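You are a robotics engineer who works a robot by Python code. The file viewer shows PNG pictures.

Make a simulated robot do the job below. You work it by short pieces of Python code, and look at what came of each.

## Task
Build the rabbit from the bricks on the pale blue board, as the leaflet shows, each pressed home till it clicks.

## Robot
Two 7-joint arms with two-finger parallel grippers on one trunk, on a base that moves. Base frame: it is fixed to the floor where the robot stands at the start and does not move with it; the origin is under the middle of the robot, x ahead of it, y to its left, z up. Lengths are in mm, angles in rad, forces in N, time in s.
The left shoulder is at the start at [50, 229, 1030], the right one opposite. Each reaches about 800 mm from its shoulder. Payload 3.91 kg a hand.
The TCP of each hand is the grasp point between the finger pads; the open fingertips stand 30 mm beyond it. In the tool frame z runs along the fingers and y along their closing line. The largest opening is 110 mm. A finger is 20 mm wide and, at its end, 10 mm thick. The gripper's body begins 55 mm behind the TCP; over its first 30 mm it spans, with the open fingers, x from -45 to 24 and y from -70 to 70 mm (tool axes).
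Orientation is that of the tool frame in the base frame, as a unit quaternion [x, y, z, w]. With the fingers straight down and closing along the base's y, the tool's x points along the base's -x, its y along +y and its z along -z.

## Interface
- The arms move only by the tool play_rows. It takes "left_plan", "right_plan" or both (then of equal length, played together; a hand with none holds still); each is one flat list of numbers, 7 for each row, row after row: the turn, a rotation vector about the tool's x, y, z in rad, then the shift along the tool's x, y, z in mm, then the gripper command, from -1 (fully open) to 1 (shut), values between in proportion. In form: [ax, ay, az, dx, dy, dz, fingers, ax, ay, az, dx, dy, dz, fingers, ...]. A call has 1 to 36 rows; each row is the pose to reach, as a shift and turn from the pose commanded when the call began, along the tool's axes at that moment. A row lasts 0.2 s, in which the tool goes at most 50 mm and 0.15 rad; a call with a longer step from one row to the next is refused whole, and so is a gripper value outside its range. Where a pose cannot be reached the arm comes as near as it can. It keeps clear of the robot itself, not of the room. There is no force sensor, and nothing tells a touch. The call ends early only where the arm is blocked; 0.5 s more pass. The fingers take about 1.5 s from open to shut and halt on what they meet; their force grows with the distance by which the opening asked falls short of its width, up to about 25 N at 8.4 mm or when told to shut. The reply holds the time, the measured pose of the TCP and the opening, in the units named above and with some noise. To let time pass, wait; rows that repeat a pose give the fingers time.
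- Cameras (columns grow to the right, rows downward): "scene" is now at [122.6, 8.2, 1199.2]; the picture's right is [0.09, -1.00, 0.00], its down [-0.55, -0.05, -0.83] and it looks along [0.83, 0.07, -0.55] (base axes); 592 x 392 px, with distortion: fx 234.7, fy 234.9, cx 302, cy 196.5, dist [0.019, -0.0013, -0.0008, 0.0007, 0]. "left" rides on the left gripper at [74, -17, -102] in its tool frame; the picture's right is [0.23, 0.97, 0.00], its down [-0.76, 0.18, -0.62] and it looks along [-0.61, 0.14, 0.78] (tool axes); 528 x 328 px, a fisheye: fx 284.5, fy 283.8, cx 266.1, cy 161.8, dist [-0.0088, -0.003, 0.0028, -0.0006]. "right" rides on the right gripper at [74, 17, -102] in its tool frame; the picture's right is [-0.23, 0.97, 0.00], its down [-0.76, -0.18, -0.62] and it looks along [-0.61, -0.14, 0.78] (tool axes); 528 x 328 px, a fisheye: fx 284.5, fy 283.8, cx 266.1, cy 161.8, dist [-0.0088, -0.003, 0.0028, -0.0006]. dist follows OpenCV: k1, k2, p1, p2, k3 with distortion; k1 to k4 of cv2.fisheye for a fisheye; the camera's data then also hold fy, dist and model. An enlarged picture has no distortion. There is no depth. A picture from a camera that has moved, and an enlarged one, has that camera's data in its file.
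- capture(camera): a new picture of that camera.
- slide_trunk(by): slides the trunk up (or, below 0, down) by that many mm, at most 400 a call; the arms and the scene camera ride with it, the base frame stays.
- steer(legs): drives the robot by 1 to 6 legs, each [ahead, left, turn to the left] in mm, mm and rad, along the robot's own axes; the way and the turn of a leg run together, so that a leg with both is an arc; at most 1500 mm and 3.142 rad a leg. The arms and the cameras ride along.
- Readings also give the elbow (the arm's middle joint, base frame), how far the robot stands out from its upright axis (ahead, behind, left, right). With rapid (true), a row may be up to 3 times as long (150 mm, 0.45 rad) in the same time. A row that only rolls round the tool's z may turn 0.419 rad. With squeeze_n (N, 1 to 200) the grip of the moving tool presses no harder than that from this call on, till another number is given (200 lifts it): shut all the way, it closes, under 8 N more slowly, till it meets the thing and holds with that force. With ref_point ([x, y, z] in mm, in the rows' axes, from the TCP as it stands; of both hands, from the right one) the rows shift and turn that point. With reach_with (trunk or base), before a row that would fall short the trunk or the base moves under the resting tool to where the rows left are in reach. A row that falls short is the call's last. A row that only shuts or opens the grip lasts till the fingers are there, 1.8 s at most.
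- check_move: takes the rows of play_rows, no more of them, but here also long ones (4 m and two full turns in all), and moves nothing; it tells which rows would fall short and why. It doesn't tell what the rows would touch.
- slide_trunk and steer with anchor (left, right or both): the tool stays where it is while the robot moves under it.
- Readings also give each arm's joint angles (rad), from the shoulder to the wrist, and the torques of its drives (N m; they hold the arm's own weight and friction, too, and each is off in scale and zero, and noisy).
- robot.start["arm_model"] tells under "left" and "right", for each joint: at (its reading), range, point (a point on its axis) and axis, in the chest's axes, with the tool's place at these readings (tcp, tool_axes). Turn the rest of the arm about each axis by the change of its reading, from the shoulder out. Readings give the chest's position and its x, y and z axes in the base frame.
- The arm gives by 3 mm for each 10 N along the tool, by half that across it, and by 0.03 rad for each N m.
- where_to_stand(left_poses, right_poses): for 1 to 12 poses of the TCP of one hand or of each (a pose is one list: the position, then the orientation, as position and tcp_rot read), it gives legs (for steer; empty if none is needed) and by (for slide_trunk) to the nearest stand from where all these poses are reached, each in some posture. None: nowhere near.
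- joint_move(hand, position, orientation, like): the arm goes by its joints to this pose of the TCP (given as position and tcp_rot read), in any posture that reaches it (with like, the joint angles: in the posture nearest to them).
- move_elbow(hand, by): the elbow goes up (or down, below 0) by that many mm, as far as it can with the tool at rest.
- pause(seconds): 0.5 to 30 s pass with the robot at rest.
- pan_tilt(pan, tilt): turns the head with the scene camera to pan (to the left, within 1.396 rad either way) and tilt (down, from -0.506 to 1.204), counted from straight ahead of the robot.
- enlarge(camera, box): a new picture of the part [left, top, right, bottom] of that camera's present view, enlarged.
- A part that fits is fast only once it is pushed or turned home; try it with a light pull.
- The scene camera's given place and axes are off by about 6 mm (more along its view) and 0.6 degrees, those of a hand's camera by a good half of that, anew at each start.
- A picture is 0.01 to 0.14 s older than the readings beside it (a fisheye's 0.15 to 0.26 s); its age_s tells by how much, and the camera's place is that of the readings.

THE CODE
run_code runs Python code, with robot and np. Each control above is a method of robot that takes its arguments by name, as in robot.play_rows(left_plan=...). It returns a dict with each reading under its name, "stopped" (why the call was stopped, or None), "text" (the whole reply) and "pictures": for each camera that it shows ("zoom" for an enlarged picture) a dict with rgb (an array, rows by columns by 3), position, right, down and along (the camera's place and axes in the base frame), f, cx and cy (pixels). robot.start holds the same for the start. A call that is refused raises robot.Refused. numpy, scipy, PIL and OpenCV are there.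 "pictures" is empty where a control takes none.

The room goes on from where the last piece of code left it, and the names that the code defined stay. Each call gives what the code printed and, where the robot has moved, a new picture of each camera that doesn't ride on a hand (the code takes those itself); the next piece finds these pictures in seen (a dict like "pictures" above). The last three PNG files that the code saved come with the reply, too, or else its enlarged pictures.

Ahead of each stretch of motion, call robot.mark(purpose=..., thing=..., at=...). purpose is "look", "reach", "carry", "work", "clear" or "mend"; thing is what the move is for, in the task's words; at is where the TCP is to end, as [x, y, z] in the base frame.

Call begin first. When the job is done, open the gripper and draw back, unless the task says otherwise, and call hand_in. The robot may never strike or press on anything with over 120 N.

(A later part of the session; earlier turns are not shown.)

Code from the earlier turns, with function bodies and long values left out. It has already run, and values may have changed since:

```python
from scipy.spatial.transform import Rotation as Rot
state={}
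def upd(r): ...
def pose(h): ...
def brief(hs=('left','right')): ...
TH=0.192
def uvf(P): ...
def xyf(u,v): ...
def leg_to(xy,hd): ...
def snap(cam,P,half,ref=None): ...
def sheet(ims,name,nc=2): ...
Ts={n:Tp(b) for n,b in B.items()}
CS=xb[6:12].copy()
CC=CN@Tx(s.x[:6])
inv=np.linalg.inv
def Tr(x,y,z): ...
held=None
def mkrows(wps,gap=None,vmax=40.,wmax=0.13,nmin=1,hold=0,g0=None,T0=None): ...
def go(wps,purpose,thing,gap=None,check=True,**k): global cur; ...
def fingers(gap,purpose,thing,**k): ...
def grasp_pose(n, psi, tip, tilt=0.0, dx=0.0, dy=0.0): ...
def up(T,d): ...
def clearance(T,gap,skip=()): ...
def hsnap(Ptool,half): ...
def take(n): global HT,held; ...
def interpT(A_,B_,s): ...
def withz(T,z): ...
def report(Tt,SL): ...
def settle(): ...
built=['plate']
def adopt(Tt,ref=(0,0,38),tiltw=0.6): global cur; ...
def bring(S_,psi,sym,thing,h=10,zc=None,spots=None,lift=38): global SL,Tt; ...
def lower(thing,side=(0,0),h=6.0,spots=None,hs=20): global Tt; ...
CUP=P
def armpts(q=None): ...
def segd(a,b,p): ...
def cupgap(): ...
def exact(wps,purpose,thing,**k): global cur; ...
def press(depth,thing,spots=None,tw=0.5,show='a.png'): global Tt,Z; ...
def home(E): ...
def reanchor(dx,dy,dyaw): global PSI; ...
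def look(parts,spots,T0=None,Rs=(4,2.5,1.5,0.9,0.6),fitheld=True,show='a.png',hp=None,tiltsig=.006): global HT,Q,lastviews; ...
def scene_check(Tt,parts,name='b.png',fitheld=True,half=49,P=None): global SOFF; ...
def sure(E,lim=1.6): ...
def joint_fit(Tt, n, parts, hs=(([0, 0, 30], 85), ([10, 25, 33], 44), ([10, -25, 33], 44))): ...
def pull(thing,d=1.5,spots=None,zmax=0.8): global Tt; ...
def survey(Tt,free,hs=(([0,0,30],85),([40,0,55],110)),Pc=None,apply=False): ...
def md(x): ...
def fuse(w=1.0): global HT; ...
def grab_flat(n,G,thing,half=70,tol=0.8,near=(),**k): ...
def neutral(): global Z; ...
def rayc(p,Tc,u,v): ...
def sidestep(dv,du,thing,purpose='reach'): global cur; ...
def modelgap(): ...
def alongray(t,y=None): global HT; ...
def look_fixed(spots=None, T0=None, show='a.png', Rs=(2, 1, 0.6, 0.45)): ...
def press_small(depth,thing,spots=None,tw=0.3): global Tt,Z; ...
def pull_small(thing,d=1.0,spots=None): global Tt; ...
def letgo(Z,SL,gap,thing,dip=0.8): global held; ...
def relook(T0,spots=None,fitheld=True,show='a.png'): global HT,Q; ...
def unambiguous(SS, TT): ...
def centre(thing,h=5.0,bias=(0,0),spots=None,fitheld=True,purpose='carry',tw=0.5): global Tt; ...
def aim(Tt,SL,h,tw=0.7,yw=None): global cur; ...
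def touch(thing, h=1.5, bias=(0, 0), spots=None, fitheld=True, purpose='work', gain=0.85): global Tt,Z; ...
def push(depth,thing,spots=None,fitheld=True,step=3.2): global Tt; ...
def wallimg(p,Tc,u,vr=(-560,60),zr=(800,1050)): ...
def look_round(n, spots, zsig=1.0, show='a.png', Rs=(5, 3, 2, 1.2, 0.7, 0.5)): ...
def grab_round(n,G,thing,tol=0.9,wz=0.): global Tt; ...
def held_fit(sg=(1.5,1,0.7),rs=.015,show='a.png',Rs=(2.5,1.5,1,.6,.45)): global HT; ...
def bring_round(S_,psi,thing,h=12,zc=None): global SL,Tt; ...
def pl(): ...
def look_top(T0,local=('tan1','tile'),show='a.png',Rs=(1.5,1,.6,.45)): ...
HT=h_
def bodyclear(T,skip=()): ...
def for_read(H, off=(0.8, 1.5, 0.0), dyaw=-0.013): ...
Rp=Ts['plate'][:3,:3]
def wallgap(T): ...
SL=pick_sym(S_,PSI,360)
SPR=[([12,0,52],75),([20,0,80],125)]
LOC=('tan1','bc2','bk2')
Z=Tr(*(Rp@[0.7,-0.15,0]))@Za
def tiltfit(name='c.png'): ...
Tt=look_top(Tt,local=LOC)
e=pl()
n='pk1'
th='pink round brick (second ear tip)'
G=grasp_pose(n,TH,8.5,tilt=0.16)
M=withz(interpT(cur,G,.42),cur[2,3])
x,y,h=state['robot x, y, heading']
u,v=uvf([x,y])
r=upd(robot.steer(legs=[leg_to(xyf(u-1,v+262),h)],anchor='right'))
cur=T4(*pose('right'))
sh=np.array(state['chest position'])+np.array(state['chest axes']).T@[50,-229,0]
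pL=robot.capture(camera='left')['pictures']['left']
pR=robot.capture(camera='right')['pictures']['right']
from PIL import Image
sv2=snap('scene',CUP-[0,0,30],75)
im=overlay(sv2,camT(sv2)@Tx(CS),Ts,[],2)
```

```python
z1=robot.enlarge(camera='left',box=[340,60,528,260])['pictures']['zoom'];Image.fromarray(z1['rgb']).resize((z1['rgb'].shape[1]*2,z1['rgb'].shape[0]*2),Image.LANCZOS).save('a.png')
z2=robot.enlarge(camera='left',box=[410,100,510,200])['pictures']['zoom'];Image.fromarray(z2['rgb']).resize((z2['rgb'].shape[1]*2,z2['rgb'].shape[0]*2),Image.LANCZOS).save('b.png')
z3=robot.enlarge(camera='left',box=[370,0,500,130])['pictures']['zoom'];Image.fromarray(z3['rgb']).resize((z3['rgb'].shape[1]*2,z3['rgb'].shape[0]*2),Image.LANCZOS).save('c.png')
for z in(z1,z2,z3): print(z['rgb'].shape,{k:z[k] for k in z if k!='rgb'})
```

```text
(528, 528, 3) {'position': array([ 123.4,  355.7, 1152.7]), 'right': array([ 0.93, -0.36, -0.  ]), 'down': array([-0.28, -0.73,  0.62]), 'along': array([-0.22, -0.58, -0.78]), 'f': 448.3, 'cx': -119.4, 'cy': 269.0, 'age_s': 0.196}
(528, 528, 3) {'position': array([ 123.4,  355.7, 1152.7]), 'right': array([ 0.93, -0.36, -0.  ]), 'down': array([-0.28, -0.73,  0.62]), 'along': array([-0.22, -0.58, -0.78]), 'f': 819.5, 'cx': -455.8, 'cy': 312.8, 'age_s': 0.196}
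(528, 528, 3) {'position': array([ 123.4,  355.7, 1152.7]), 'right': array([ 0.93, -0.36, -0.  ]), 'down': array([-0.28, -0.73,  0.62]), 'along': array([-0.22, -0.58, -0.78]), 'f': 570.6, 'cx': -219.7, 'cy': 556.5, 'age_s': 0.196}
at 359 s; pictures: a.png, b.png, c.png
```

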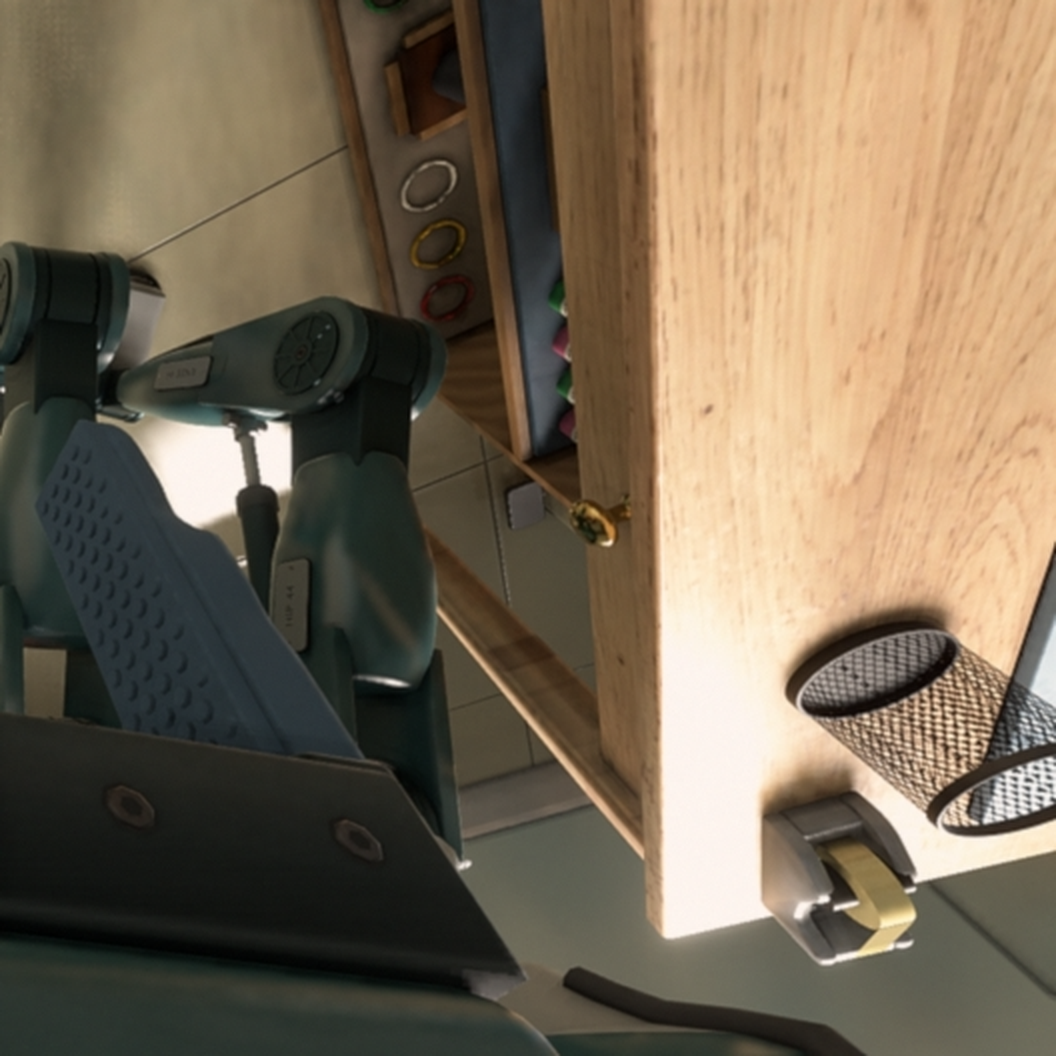

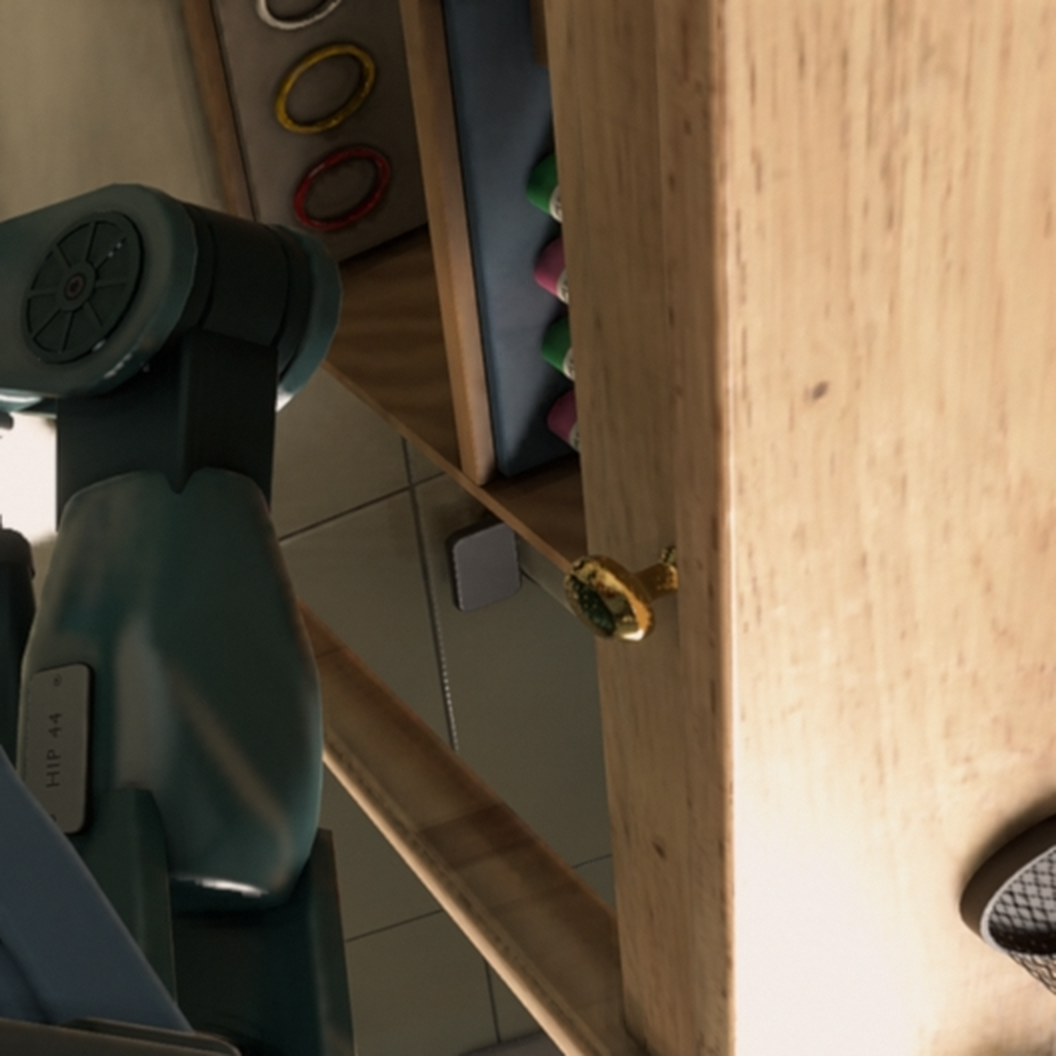

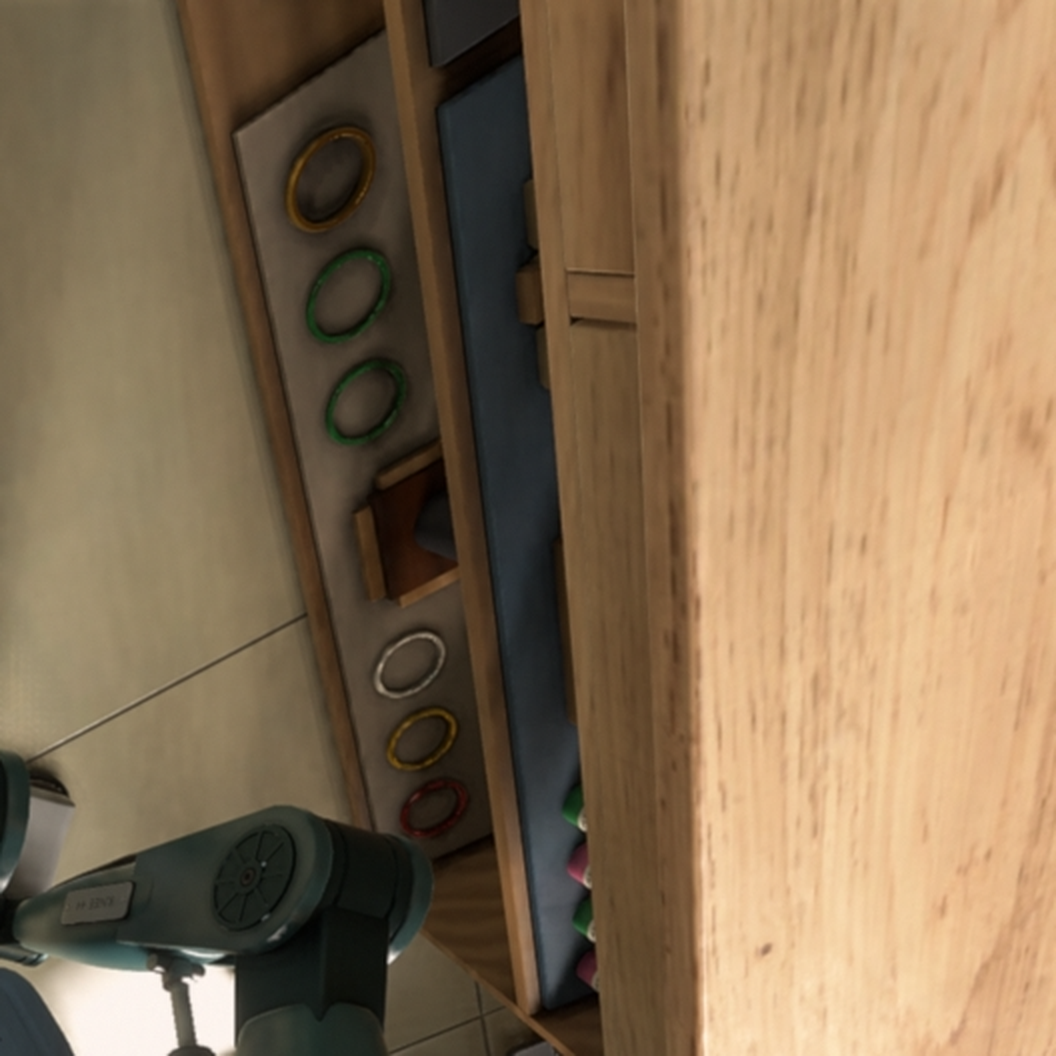

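```python
Mz=up(cur,-72);print(clearance(Mz,30),bodyclear(Mz))
assert min(v[0] for v in bodyclear(Mz).values())>25 and not clearance(Mz,30)
robot.mark(purpose='mend',thing='way past the drawer knob, to the '+th,at=[float(a) for a in Mz[:3,3]])
r=upd(robot.slide_trunk(by=-73));print(r['stopped']);brief(['right'])
assert not r['stopped']
x,y,h=state['robot x, y, heading'];u,v=uvf([x,y])
l1=leg_to(xyf(217,-268),h);l2=np.array(leg_to(xyf(225,-84),h))-np.array(l1);l2[2]=0;print(l1,l2)
robot.mark(purpose='reach',thing=th,at=[float(a) for a in G[:3,3]])
r=upd(robot.steer(legs=[[float(a) for a in l1],[float(a) for a in l2]],anchor='right'));settle();cur=T4(*pose('right'))
sh=np.array(state['chest position'])+np.array(state['chest axes']).T@[50,-229,0]
print('stopped',r['stopped'],'base uv',uvf(state['robot x, y, heading']),state['robot x, y, heading'][2],'shoulder',uvf(sh),np.linalg.norm(Ts[n][:2,3]-sh[:2]));brief(['right']);print(cupgap(),modelgap())
```

```text
{} {'body': (60.3, 'pk2'), 'cam': (30.7, 'pk2')}
the arm was blocked; the commanded pose is now the measured one
right [860.4  68.2 950.7] yaw 0.193 z-axis [0.159, 0.033, -0.987] gap 29.7 q [1.552, 0.805, -1.386, 1.321, -1.787, 1.689, -1.831] elbow [797.2, -235.6, 1091.0]
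t 360.1 stopped the arm was blocked; the commanded pose is now the measured one base [277.4, -237.6, 1.015] chest z 1092.3 out [620.0, 295.0, 595.0, 504.0]
Traceback (most recent call last):
  File "code132", line 5, in <module>
    assert not r['stopped']
           ^^^^^^^^^^^^^^^^
AssertionError
at 360 s; pictures: scene
```

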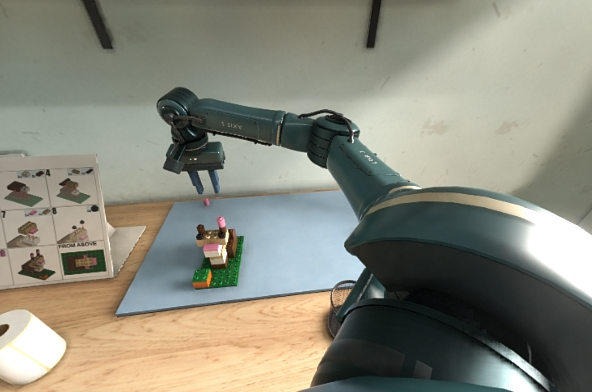

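```python
print(r['text'])
pL2=robot.capture(camera='left')['pictures']['left']
Image.fromarray(pL2['rgb']).resize((1584,984),Image.LANCZOS).save('a.png')
z4=robot.enlarge(camera='left',box=[370,60,480,170])['pictures']['zoom']
g=(255*(z4['rgb']/255.)**0.6).astype(np.uint8);Image.fromarray(g).resize((1056,1056),Image.LANCZOS).save('b.png')
z5=robot.enlarge(camera='left',box=[400,170,528,328])['pictures']['zoom']
g=(255*(z5['rgb']/255.)**0.6).astype(np.uint8);Image.fromarray(g).resize((1056,1056),Image.LANCZOS).save('c.png')
for z in(z4,z5): print({k:z[k] for k in z if k!='rgb'})
```

```text
time: 360.1
left_position: [96.6, 285.2, 1037.7]
left_tcp_rot: [0.884, 0.467, 0.0, -0.002]
left_finger_gap: 110.1
left_joint angles: [2.239, 1.478, -1.834, 1.911, -1.377, 1.927, 0.417]
left_joint torques: [5.06, -4.72, 5.32, -1.21, 0.02, -0.11, 0.0]
left_elbow: [-129.6, 123.9, 1119.1]
right_position: [860.4, 68.2, 950.7]
right_tcp_rot: [-0.096, 0.992, 0.009, 0.081]
right_finger_gap: 29.7
right_joint angles: [1.552, 0.805, -1.386, 1.321, -1.787, 1.689, -1.831]
right_joint torques: [14.39, 0.74, 6.0, 0.73, -0.13, -0.2, -0.05]
right_elbow: [797.2, -235.6, 1091.0]
trunk travel left (down, up): [-312.0, 191.0]
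robot x, y, heading: [277.4, -237.6, 1.015]
stands out: [620.0, 295.0, 595.0, 504.0]
chest position: [276.5, -239.1, 1092.3]
chest axes: [[0.5276, 0.8495, 0.0004], [-0.8495, 0.5276, 0.0002], [0.0, -0.0004, 1.0]]
head pan, tilt: [-0.949, 0.62]
stopped: the arm was blocked; the commanded pose is now the measured one
{'position': array([ 124.6,  356.8, 1138.5]), 'right': array([ 0.93, -0.36, -0.  ]), 'down': array([-0.28, -0.73,  0.62]), 'along': array([-0.23, -0.58, -0.78]), 'f': 849.4, 'cx': -325.7, 'cy': 452.0, 'age_s': 0.205}
{'position': array([ 124.6,  356.8, 1138.5]), 'right': array([ 0.93, -0.36, -0.  ]), 'down': array([-0.28, -0.73,  0.62]), 'along': array([-0.23, -0.58, -0.78]), 'f': 454.0, 'cx': -231.9, 'cy': 15.0, 'age_s': 0.205}
at 360 s; pictures: a.png, b.png, c.png
```

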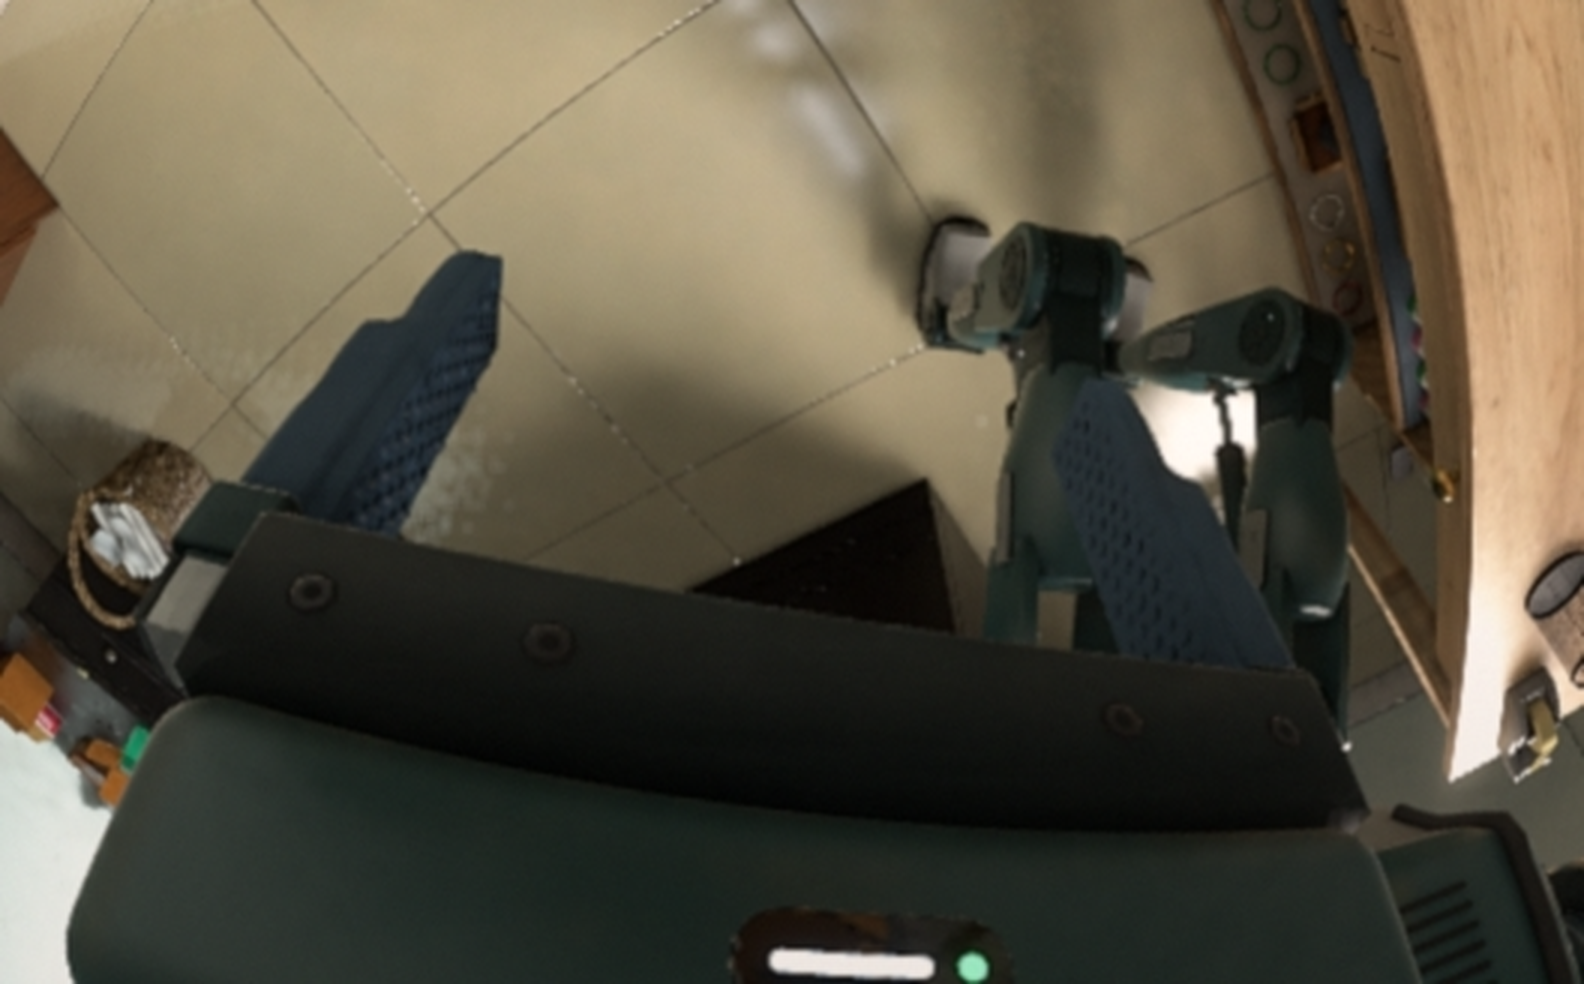

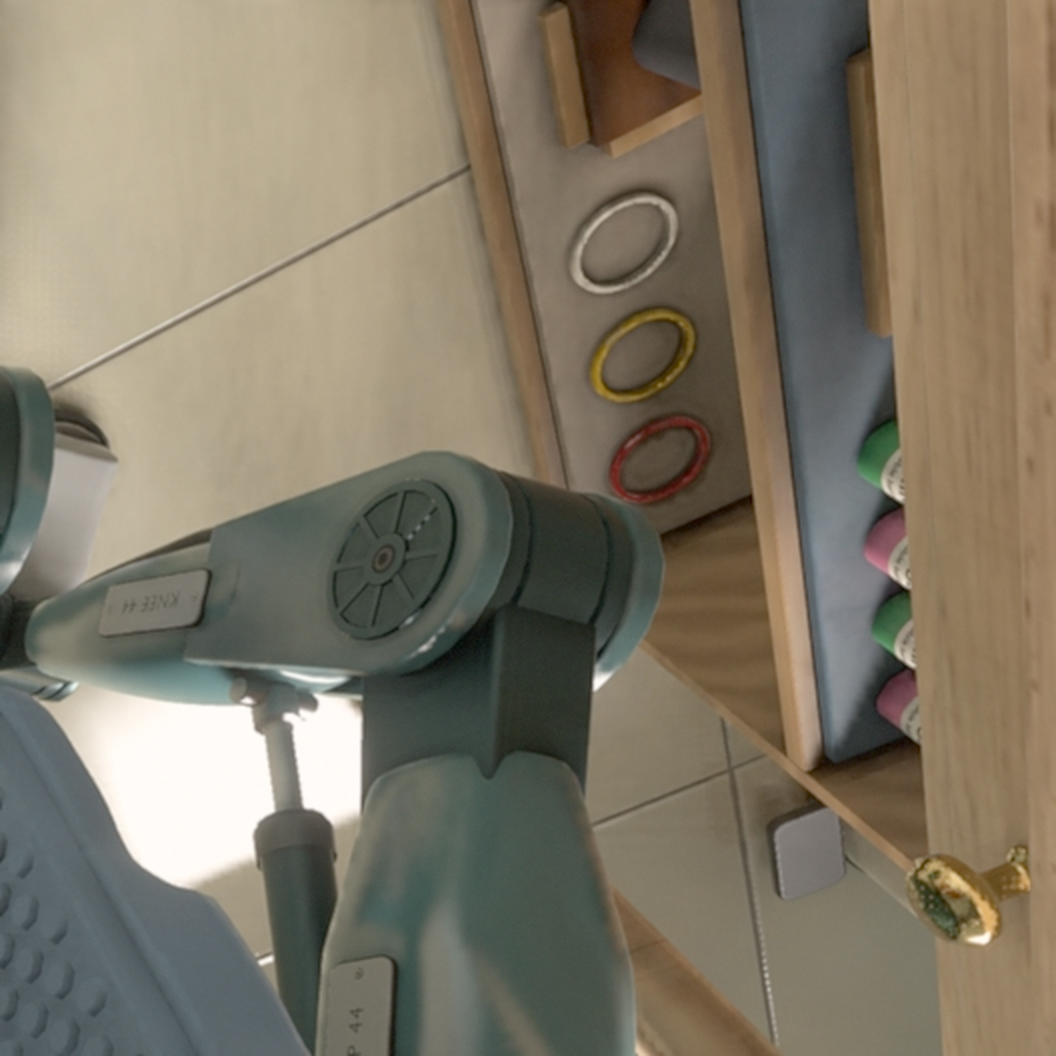

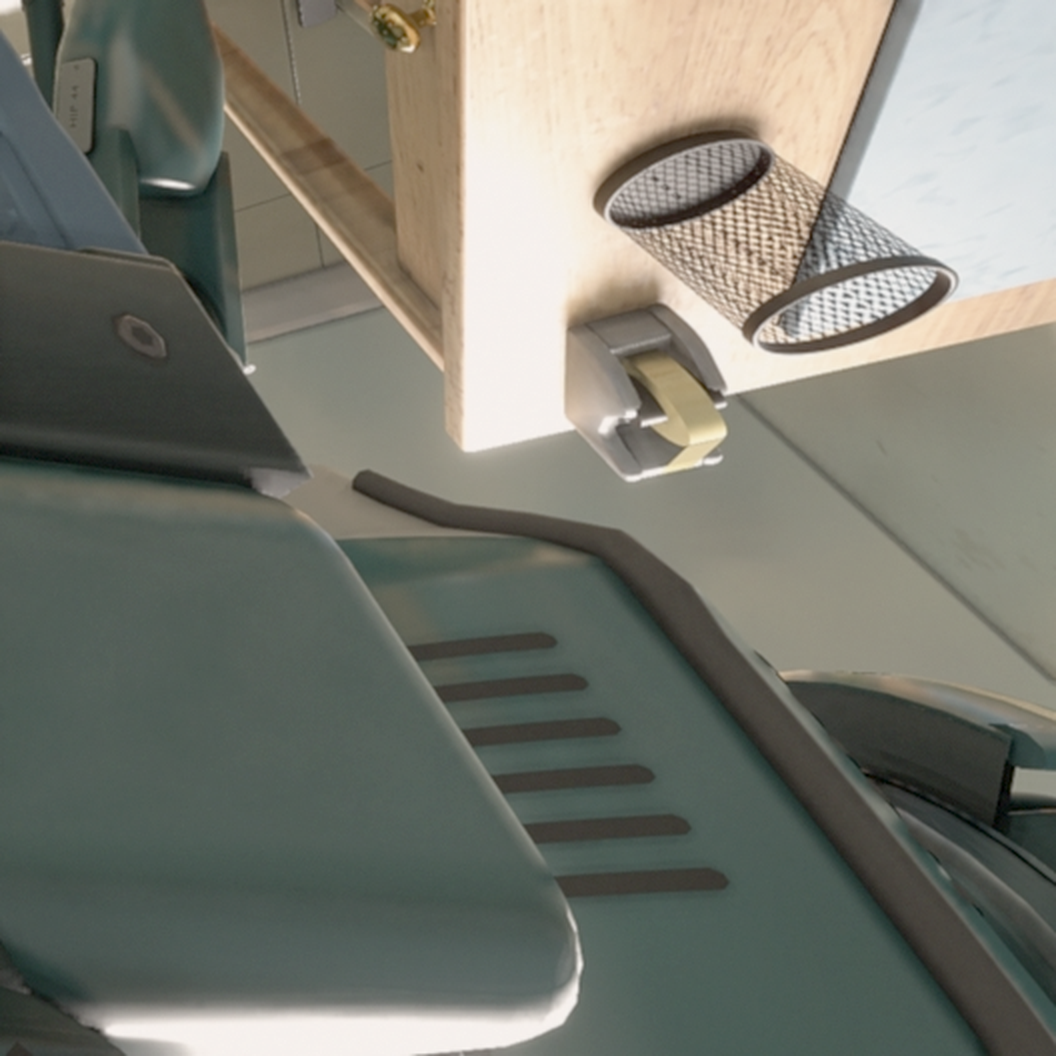

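```python
cur=T4(*pose('right'));d=xyf(-45,-10);Mz=Tr(d[0],d[1],0)@cur;print(clearance(Mz,30),bodyclear(Mz))
assert min(v[0] for v in bodyclear(Mz).values())>25 and not clearance(Mz,30)
sidestep(-10,-45,'room between the robot and the table',purpose='mend');brief(['right'])
z6=robot.enlarge(camera='left',box=[370,60,480,170])['pictures']['zoom']
g=(255*(z6['rgb']/255.)**0.6).astype(np.uint8);Image.fromarray(g).resize((1056,1056),Image.LANCZOS).save('b.png')
z7=robot.enlarge(camera='left',box=[290,50,470,230])['pictures']['zoom']
g=(255*(z7['rgb']/255.)**0.6).astype(np.uint8);Image.fromarray(g).resize((1056,1056),Image.LANCZOS).save('c.png')
for z in(z6,z7): print({k:z[k] for k in z if k!='rgb'})
```

```text
{} {'body': (78.4, 'pk2'), 'cam': (88.9, 'pk2')}
stopped None base uv [ 181.79 -296.34] 1.009 shoulder [ 383.64 -415.23] {'pur': 444, 'pk1': 740}
right [818.4  49.5 951.2] yaw 0.193 z-axis [0.159, 0.033, -0.987] gap 29.7 q [1.552, 0.805, -1.386, 1.321, -1.787, 1.689, -1.831] elbow [755.6, -252.8, 1090.0]
t 361.9 stopped None base [235.0, -256.2, 1.009] chest z 1092.8 out [620.0, 295.0, 595.0, 503.0]
{'position': array([  82.3,  338.5, 1138.5]), 'right': array([ 0.93, -0.36, -0.  ]), 'down': array([-0.28, -0.73,  0.62]), 'along': array([-0.22, -0.58, -0.78]), 'f': 849.4, 'cx': -325.7, 'cy': 452.0, 'age_s': 0.192}
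{'position': array([  82.3,  338.5, 1138.5]), 'right': array([ 0.93, -0.36, -0.  ]), 'down': array([-0.28, -0.73,  0.62]), 'along': array([-0.22, -0.58, -0.78]), 'f': 613.2, 'cx': -52.1, 'cy': 330.4, 'age_s': 0.192}
at 362 s; pictures: scene, b.png, c.png
```

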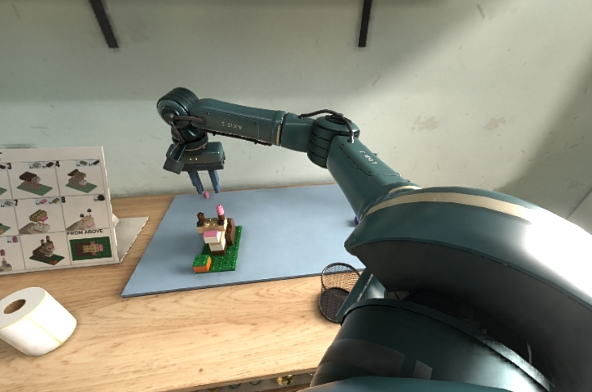

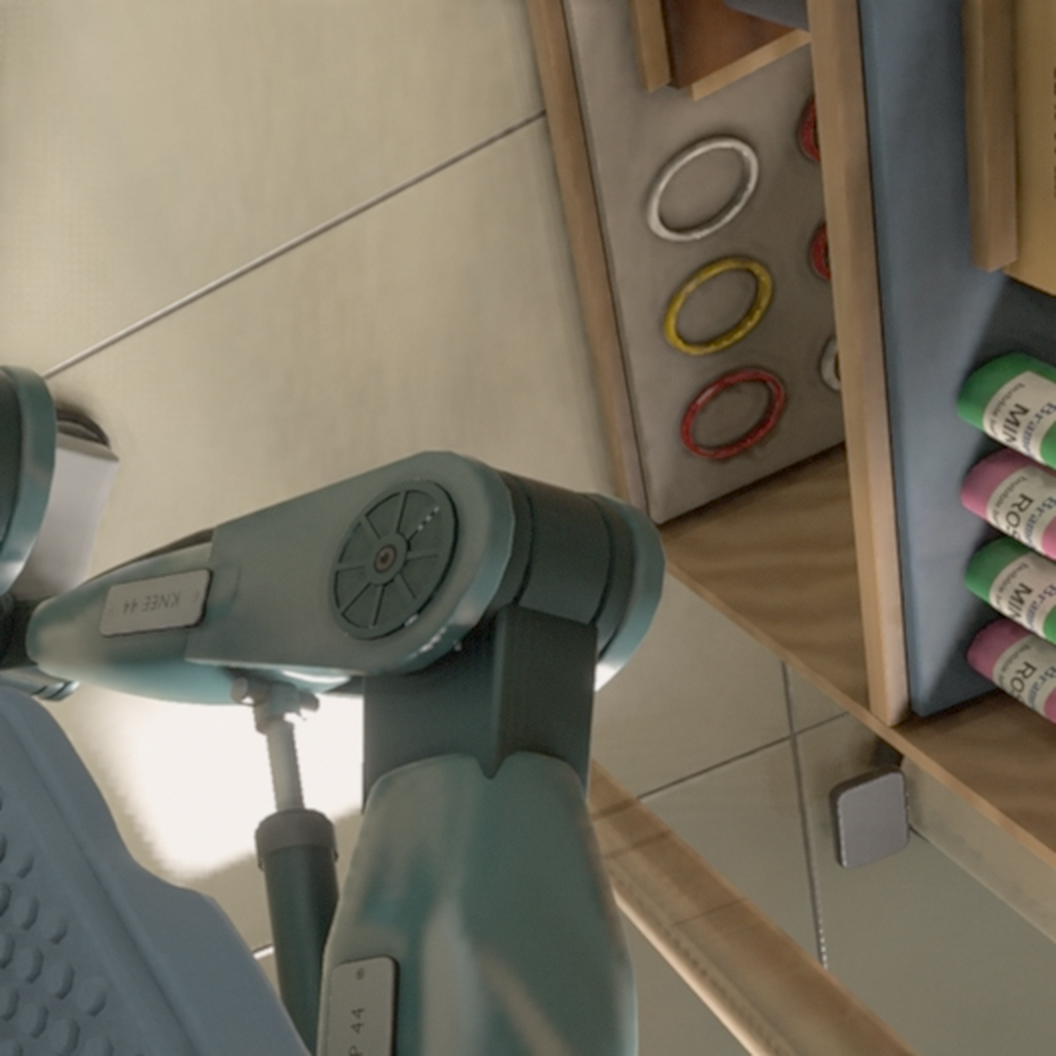

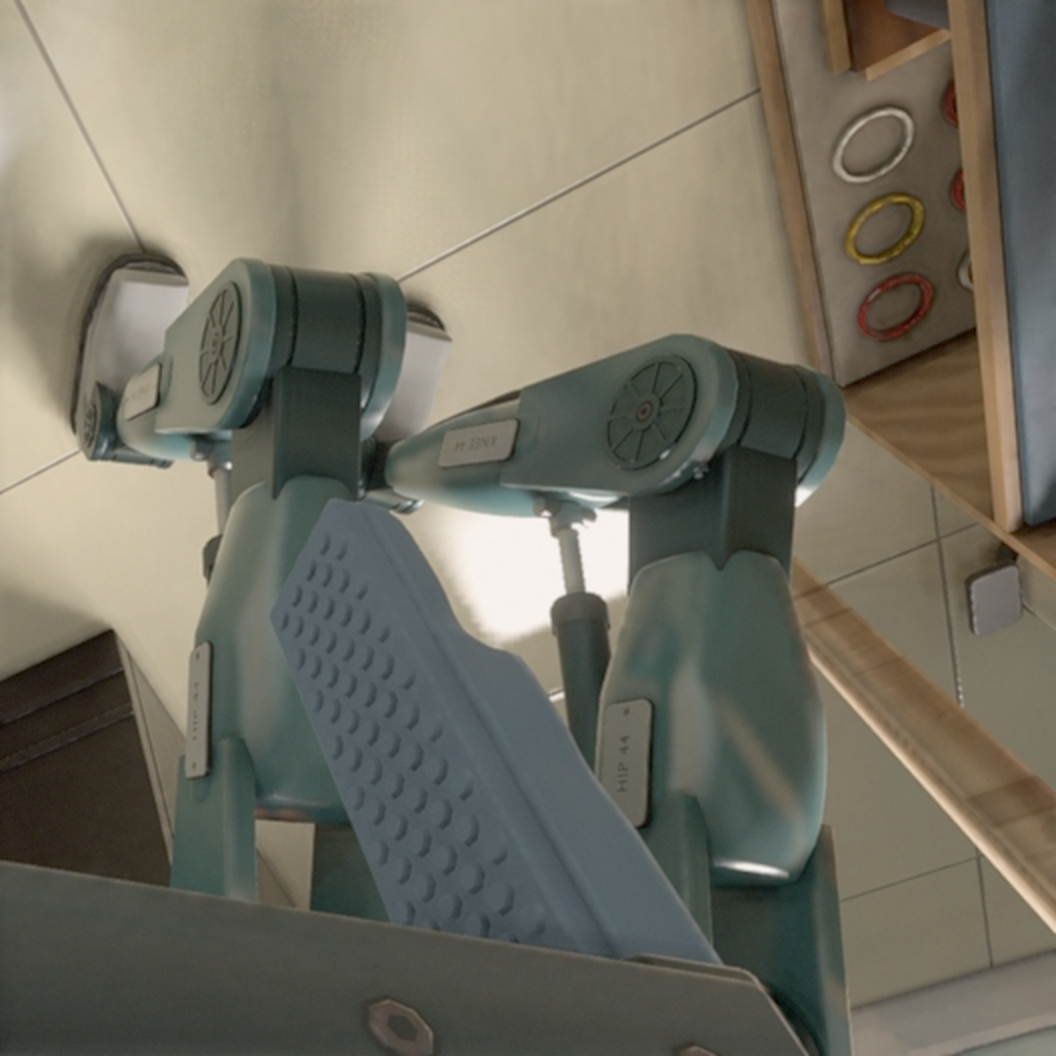

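```python
def ray_(z,px):
    x=(px[0]/2-z['cx'])/z['f'];y=(px[1]/2-z['cy'])/z['f']
    d=np.array(z['along'])+x*np.array(z['right'])+y*np.array(z['down']);return np.array(z['position'],float),d
def tri_(a,b):
    (p,d),(q,e)=a,b;t=np.linalg.lstsq(np.c_[d,-e],q-p,rcond=None)[0];P=(p+t[0]*d+q+t[1]*e)/2
    return np.r_[uvf(P),P[2]].round(),round(np.linalg.norm(p+t[0]*d-q-t[1]*e),1)
for nm_,a,b in(('blue shelf corner',(810,768),(893,724)),('red ring',(660,459),(734,414)),('white ring',(624,242),(703,188)),('floor',(731,768),(794,736)),('box corner',(612,157),(694,100))):
    print(nm_,tri_(ray_(z4,a),ray_(z6,b)))
h=state['robot x, y, heading'][2];yl=np.array([-np.sin(h),np.cos(h),0])
p,dl=ray_(z7,(215,342));_,dr=ray_(z7,(645,410))
for sp_ in(180,200,220,240):
    t=np.linalg.lstsq(np.c_[dl,-dr],yl*sp_,rcond=None)[0];PL=p+t[0]*dl;PR=p+t[1]*dr;b_=np.array(state['robot x, y, heading'][:2])
    f_=lambda P:np.r_[(P[:2]-b_)@[np.cos(h),np.sin(h)],(P[:2]-b_)@yl[:2],P[2]].round()
    print(sp_,f_(PL),f_(PR))
```

```text
blue shelf corner (array([ 619., -602.,  304.]), np.float64(0.3))
red ring (array([ 659., -502.,  107.]), np.float64(0.2))
white ring (array([ 659., -344.,  104.]), np.float64(0.5))
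floor (array([ 695., -844.,   59.]), np.float64(0.8))
box corner (array([ 659., -287.,  106.]), np.float64(0.1))
180 [252. 288. 692.] [258. 109. 690.]
200 [234. 271. 643.] [239.  71. 640.]
220 [215. 253. 593.] [221.  34. 591.]
240 [196. 236. 544.] [203.  -4. 541.]
at 362 s; pictures: none, as the robot has not moved
```

```python
x,y,h=state['robot x, y, heading']
G=grasp_pose(n,TH+0.03,8.8,tilt=0.2);print(wallgap(G))
robot.mark(purpose='reach',thing=th,at=[float(a) for a in G[:3,3]])
r=upd(robot.steer(legs=[leg_to(xyf(211,-62),h)],anchor='right'));settle();cur=T4(*pose('right'))
sh=np.array(state['chest position'])+np.array(state['chest axes']).T@[50,-229,0]
print('stopped',r['stopped'],'base uv',uvf(state['robot x, y, heading']),state['robot x, y, heading'][2],'shoulder',uvf(sh),np.linalg.norm(Ts[n][:2,3]-sh[:2]));brief(['right']);print(cupgap(),modelgap())
for tl in(0.16,0.2,0.24):
    G_=grasp_pose(n,TH+0.03,8.8,tilt=tl)
    print(tl,wallgap(G_),robot.check_move(right_plan=mkrows([withz(interpT(cur,G_,.3),cur[2,3]-10),withz(interpT(cur,G_,.9),880),up(G_,42),up(G_,22),G_,Tr(6,2,-2)@G_],30)[0])['text'][:200])
sv2=snap('scene',Ts[n][:3,3]+[-30,0,40],60);overlay(sv2,camT(sv2)@Tx(CS),Ts,[n]+built,2).save('b.png')
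```

```text
34
stopped None base uv [207.1  -62.37] 1.013 shoulder [ 409.77 -184.32] 624.839552756966
right [818.9  47.6 951.4] yaw 0.189 z-axis [0.159, 0.033, -0.987] gap 29.7 q [1.463, 1.56, -1.312, 1.925, -1.67, 1.649, -1.967] elbow [713.1, -246.5, 1095.9]
t 367.8 stopped None base [215.2, -21.7, 1.013] chest z 1092.5 out [451.0, 295.0, 595.0, 596.0]
175 149
0.16 30 every row is in reach
0.2 34 every row is in reach
0.24 38 every row is in reach
at 368 s; pictures: scene, b.png
```

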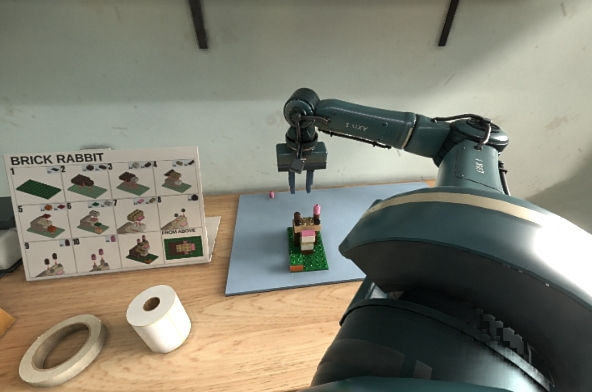

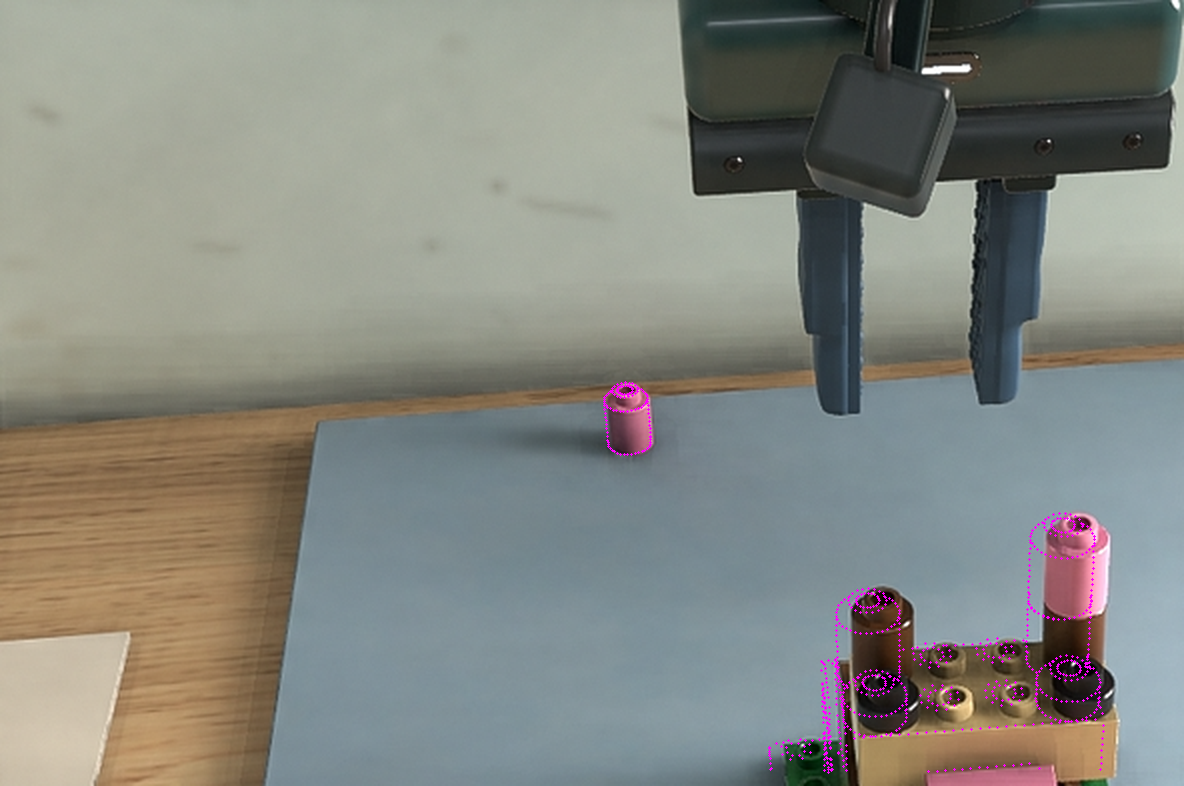

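```python
G=grasp_pose(n,TH+0.03,8.8,tilt=0.2)
w1=withz(interpT(cur,G,.9),878);w1[:3,:3]=G[:3,:3]
w=[withz(interpT(cur,G,.3),cur[2,3]-10),w1,up(G,42),up(G,23)];print([bodyclear(x,(n,)) for x in w])
go(w,'reach',th,gap=30);settle();brief(['right']);print(cupgap(),modelgap())
T2=look_round(n,[([3,0,42],48)],Rs=(7,5,3,2,1.2,.7,.5))
for nm_,box in(('b.png',[15,225,125,285]),('c.png',[110,195,215,275])):
    z=robot.enlarge(camera='scene',box=box)['pictures']['zoom'];Image.fromarray(z['rgb']).resize((z['rgb'].shape[1]*2,z['rgb'].shape[0]*2),Image.LANCZOS).save(nm_)
```

```text
[{'body': (78.6, 'pk2'), 'cam': (78.4, 'pk2')}, {'body': (126.4, 'brB'), 'cam': (95.7, 'slope')}, {'body': (130.6, 'plate'), 'cam': (87.6, 'brB')}, {'body': (127.6, 'plate'), 'cam': (72.7, 'brB')}]
right [995.7 164.9 831.9] yaw 0.221 z-axis [0.192, 0.037, -0.981] gap 29.7 q [1.332, 0.883, -1.34, 0.696, -1.82, 1.325, -2.529] elbow [739.3, -43.5, 1046.3]
t 370.4 stopped None base [215.2, -21.7, 1.013] chest z 1092.5 out [620.0, 295.0, 595.0, 610.0]
201 61
 round fit [(111, 0.08, 0.9)] seen-read [ 0.86  0.79 -0.05] seen-cmd [ 1.43  0.05 -0.05]
at 370 s; pictures: scene, a.png, b.png, c.png
```

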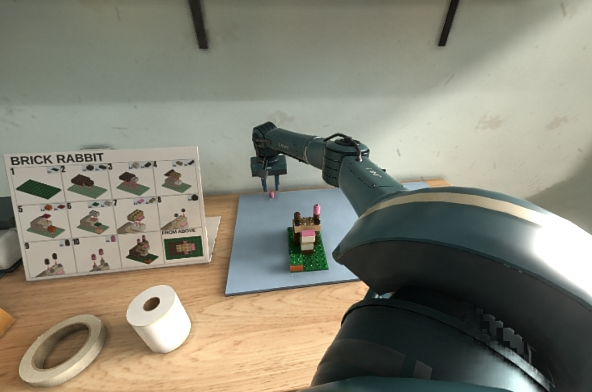

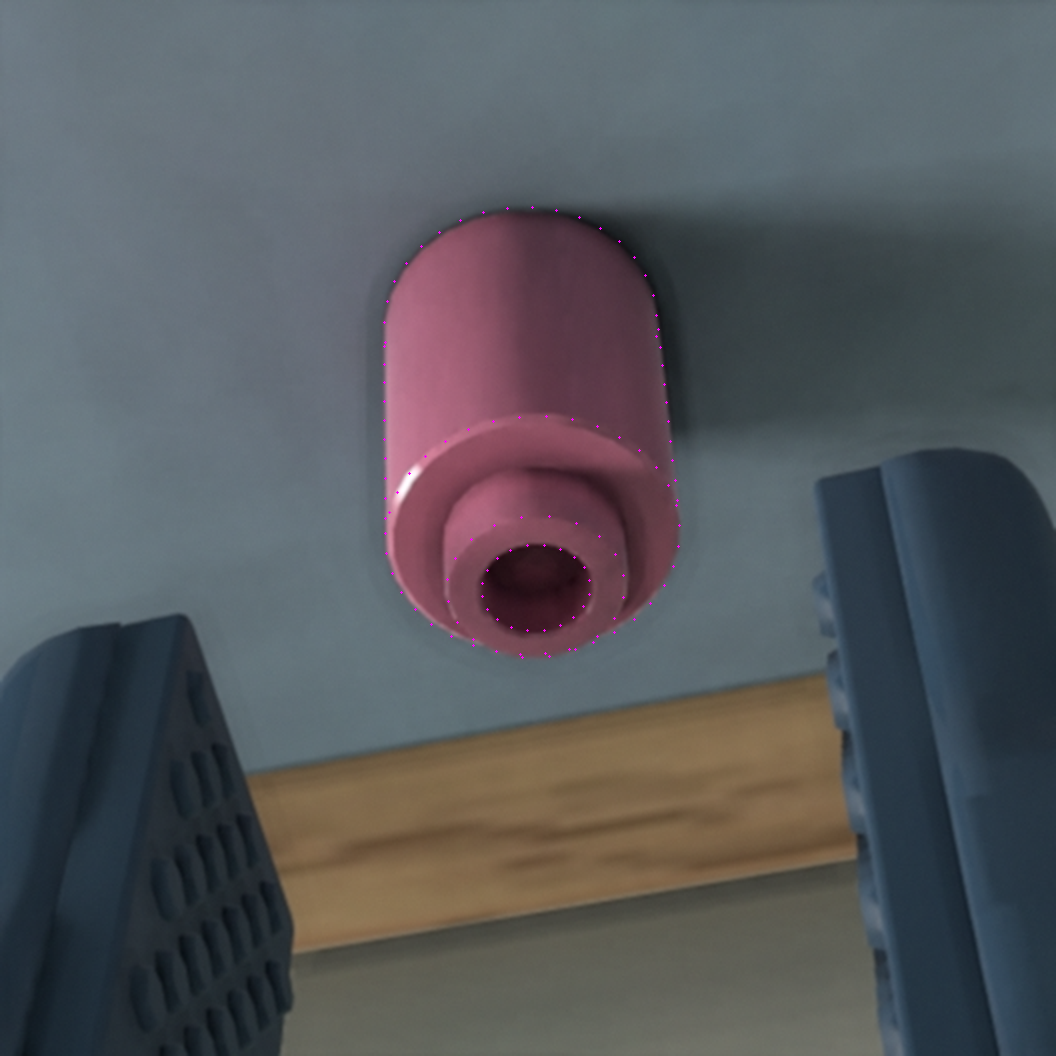

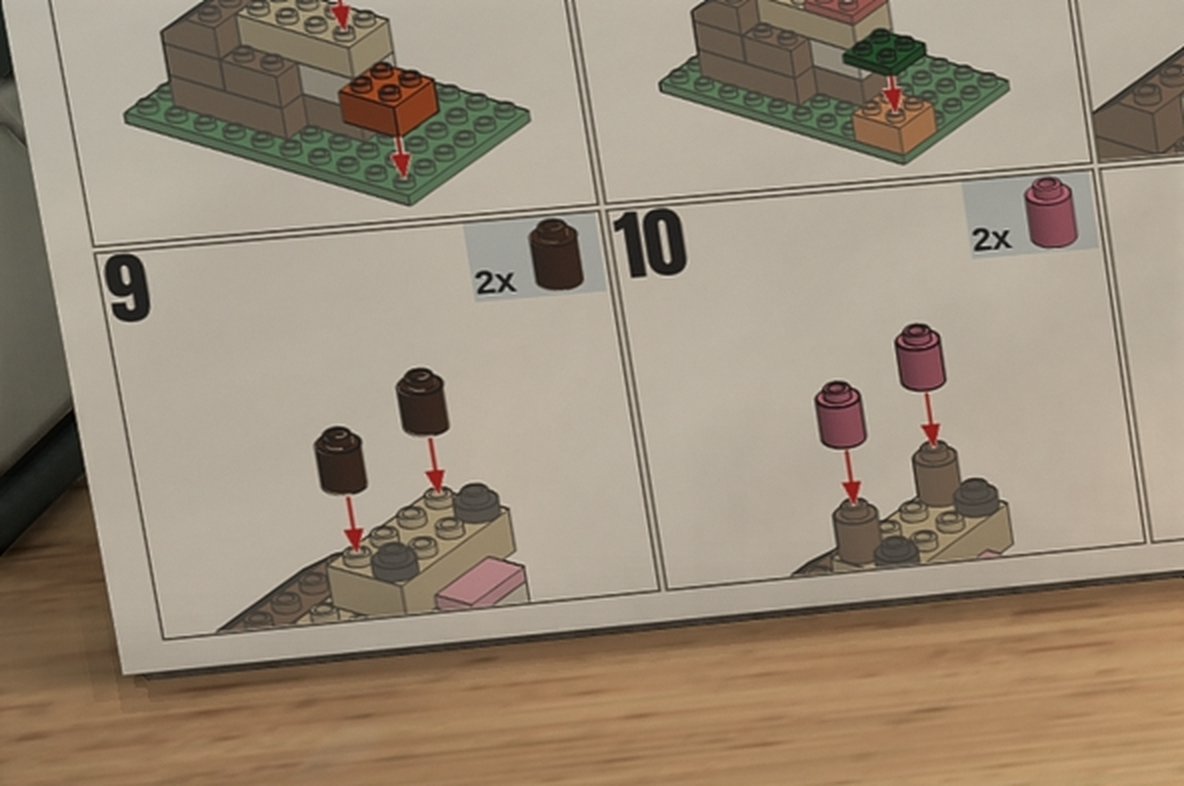

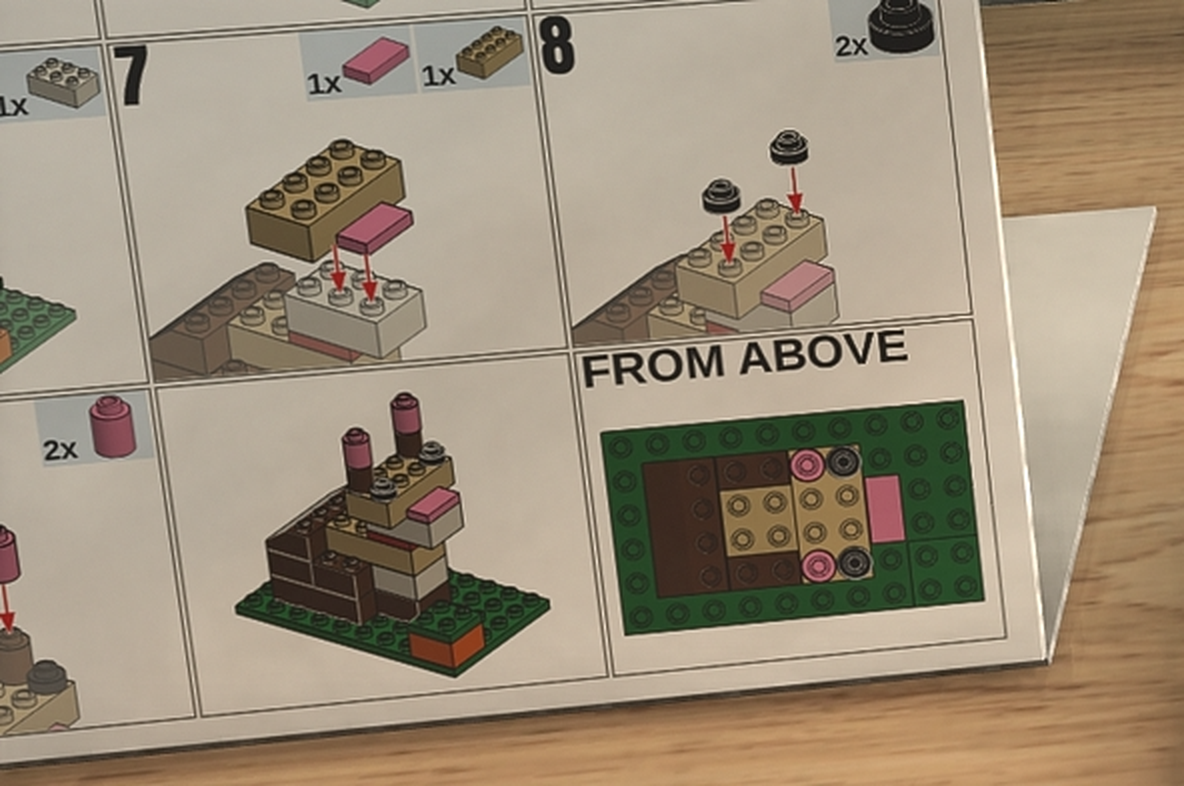

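```python
adopt(T2,ref=(0,0,30),tiltw=0.5)
go([up(G,16),up(G,7),G],'reach',th,vmax=10);settle()
Tt=look_round(n,[([0,0,28],44)],show='a.png',Rs=(5,3,2,1.2,.7,.5))
e=ap(inv(G),ap(Tt,np.array([[0,0,30.]])))[0]-[0,0,30];print(' tips off (tool axes)',e)
adopt(Tt,ref=(0,0,30),tiltw=0)
if abs(e[2])>2 or np.abs(e[:2]).max()>1.8: exact([G],'reach',th)
fingers(0,'reach',th);settle();take(n);print(' gap',state['right_finger_gap'],'in hand',HT[:3,3])
held_fit(show='c.png');brief(['right']);print(HT,modelgap())
```

```text
seen-cmd rot (base axes, mrad) [-6.12  3.09  0.35]
 round fit [(110, 0.1, 0.95)] seen-read [ 1.17  1.15 -0.07] seen-cmd [-0.91 -0.2  -0.89]
 tips off (tool axes) [1.15 0.05 0.69]
 seen-cmd rot (base axes, mrad) [0.98 2.45 1.14]
 gap 14.5 in hand [ 0.59 -0.06 37.94]
 held fit [(0, 'pk1', 74, 0.1, 0.88)] [ 0.7  -0.26 38.14] [-2.81 -2.73]
right [994.6 164.8 807.3] yaw 0.220 z-axis [0.191, 0.047, -0.98] gap 14.5 q [1.285, 0.873, -1.337, 0.681, -1.806, 1.271, -2.531] elbow [740.2, -46.9, 1035.4]
t 373.4 stopped None base [215.2, -21.7, 1.013] chest z 1092.5 out [619.0, 295.0, 595.0, 609.0]
[[-0.96 -0.22 -0.2   0.7 ]
 [-0.22  0.98  0.   -0.26]
 [ 0.19  0.05 -0.98 38.14]
 [ 0.    0.    0.    1.  ]] 47
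at 373 s; pictures: scene, a.png, c.png
```

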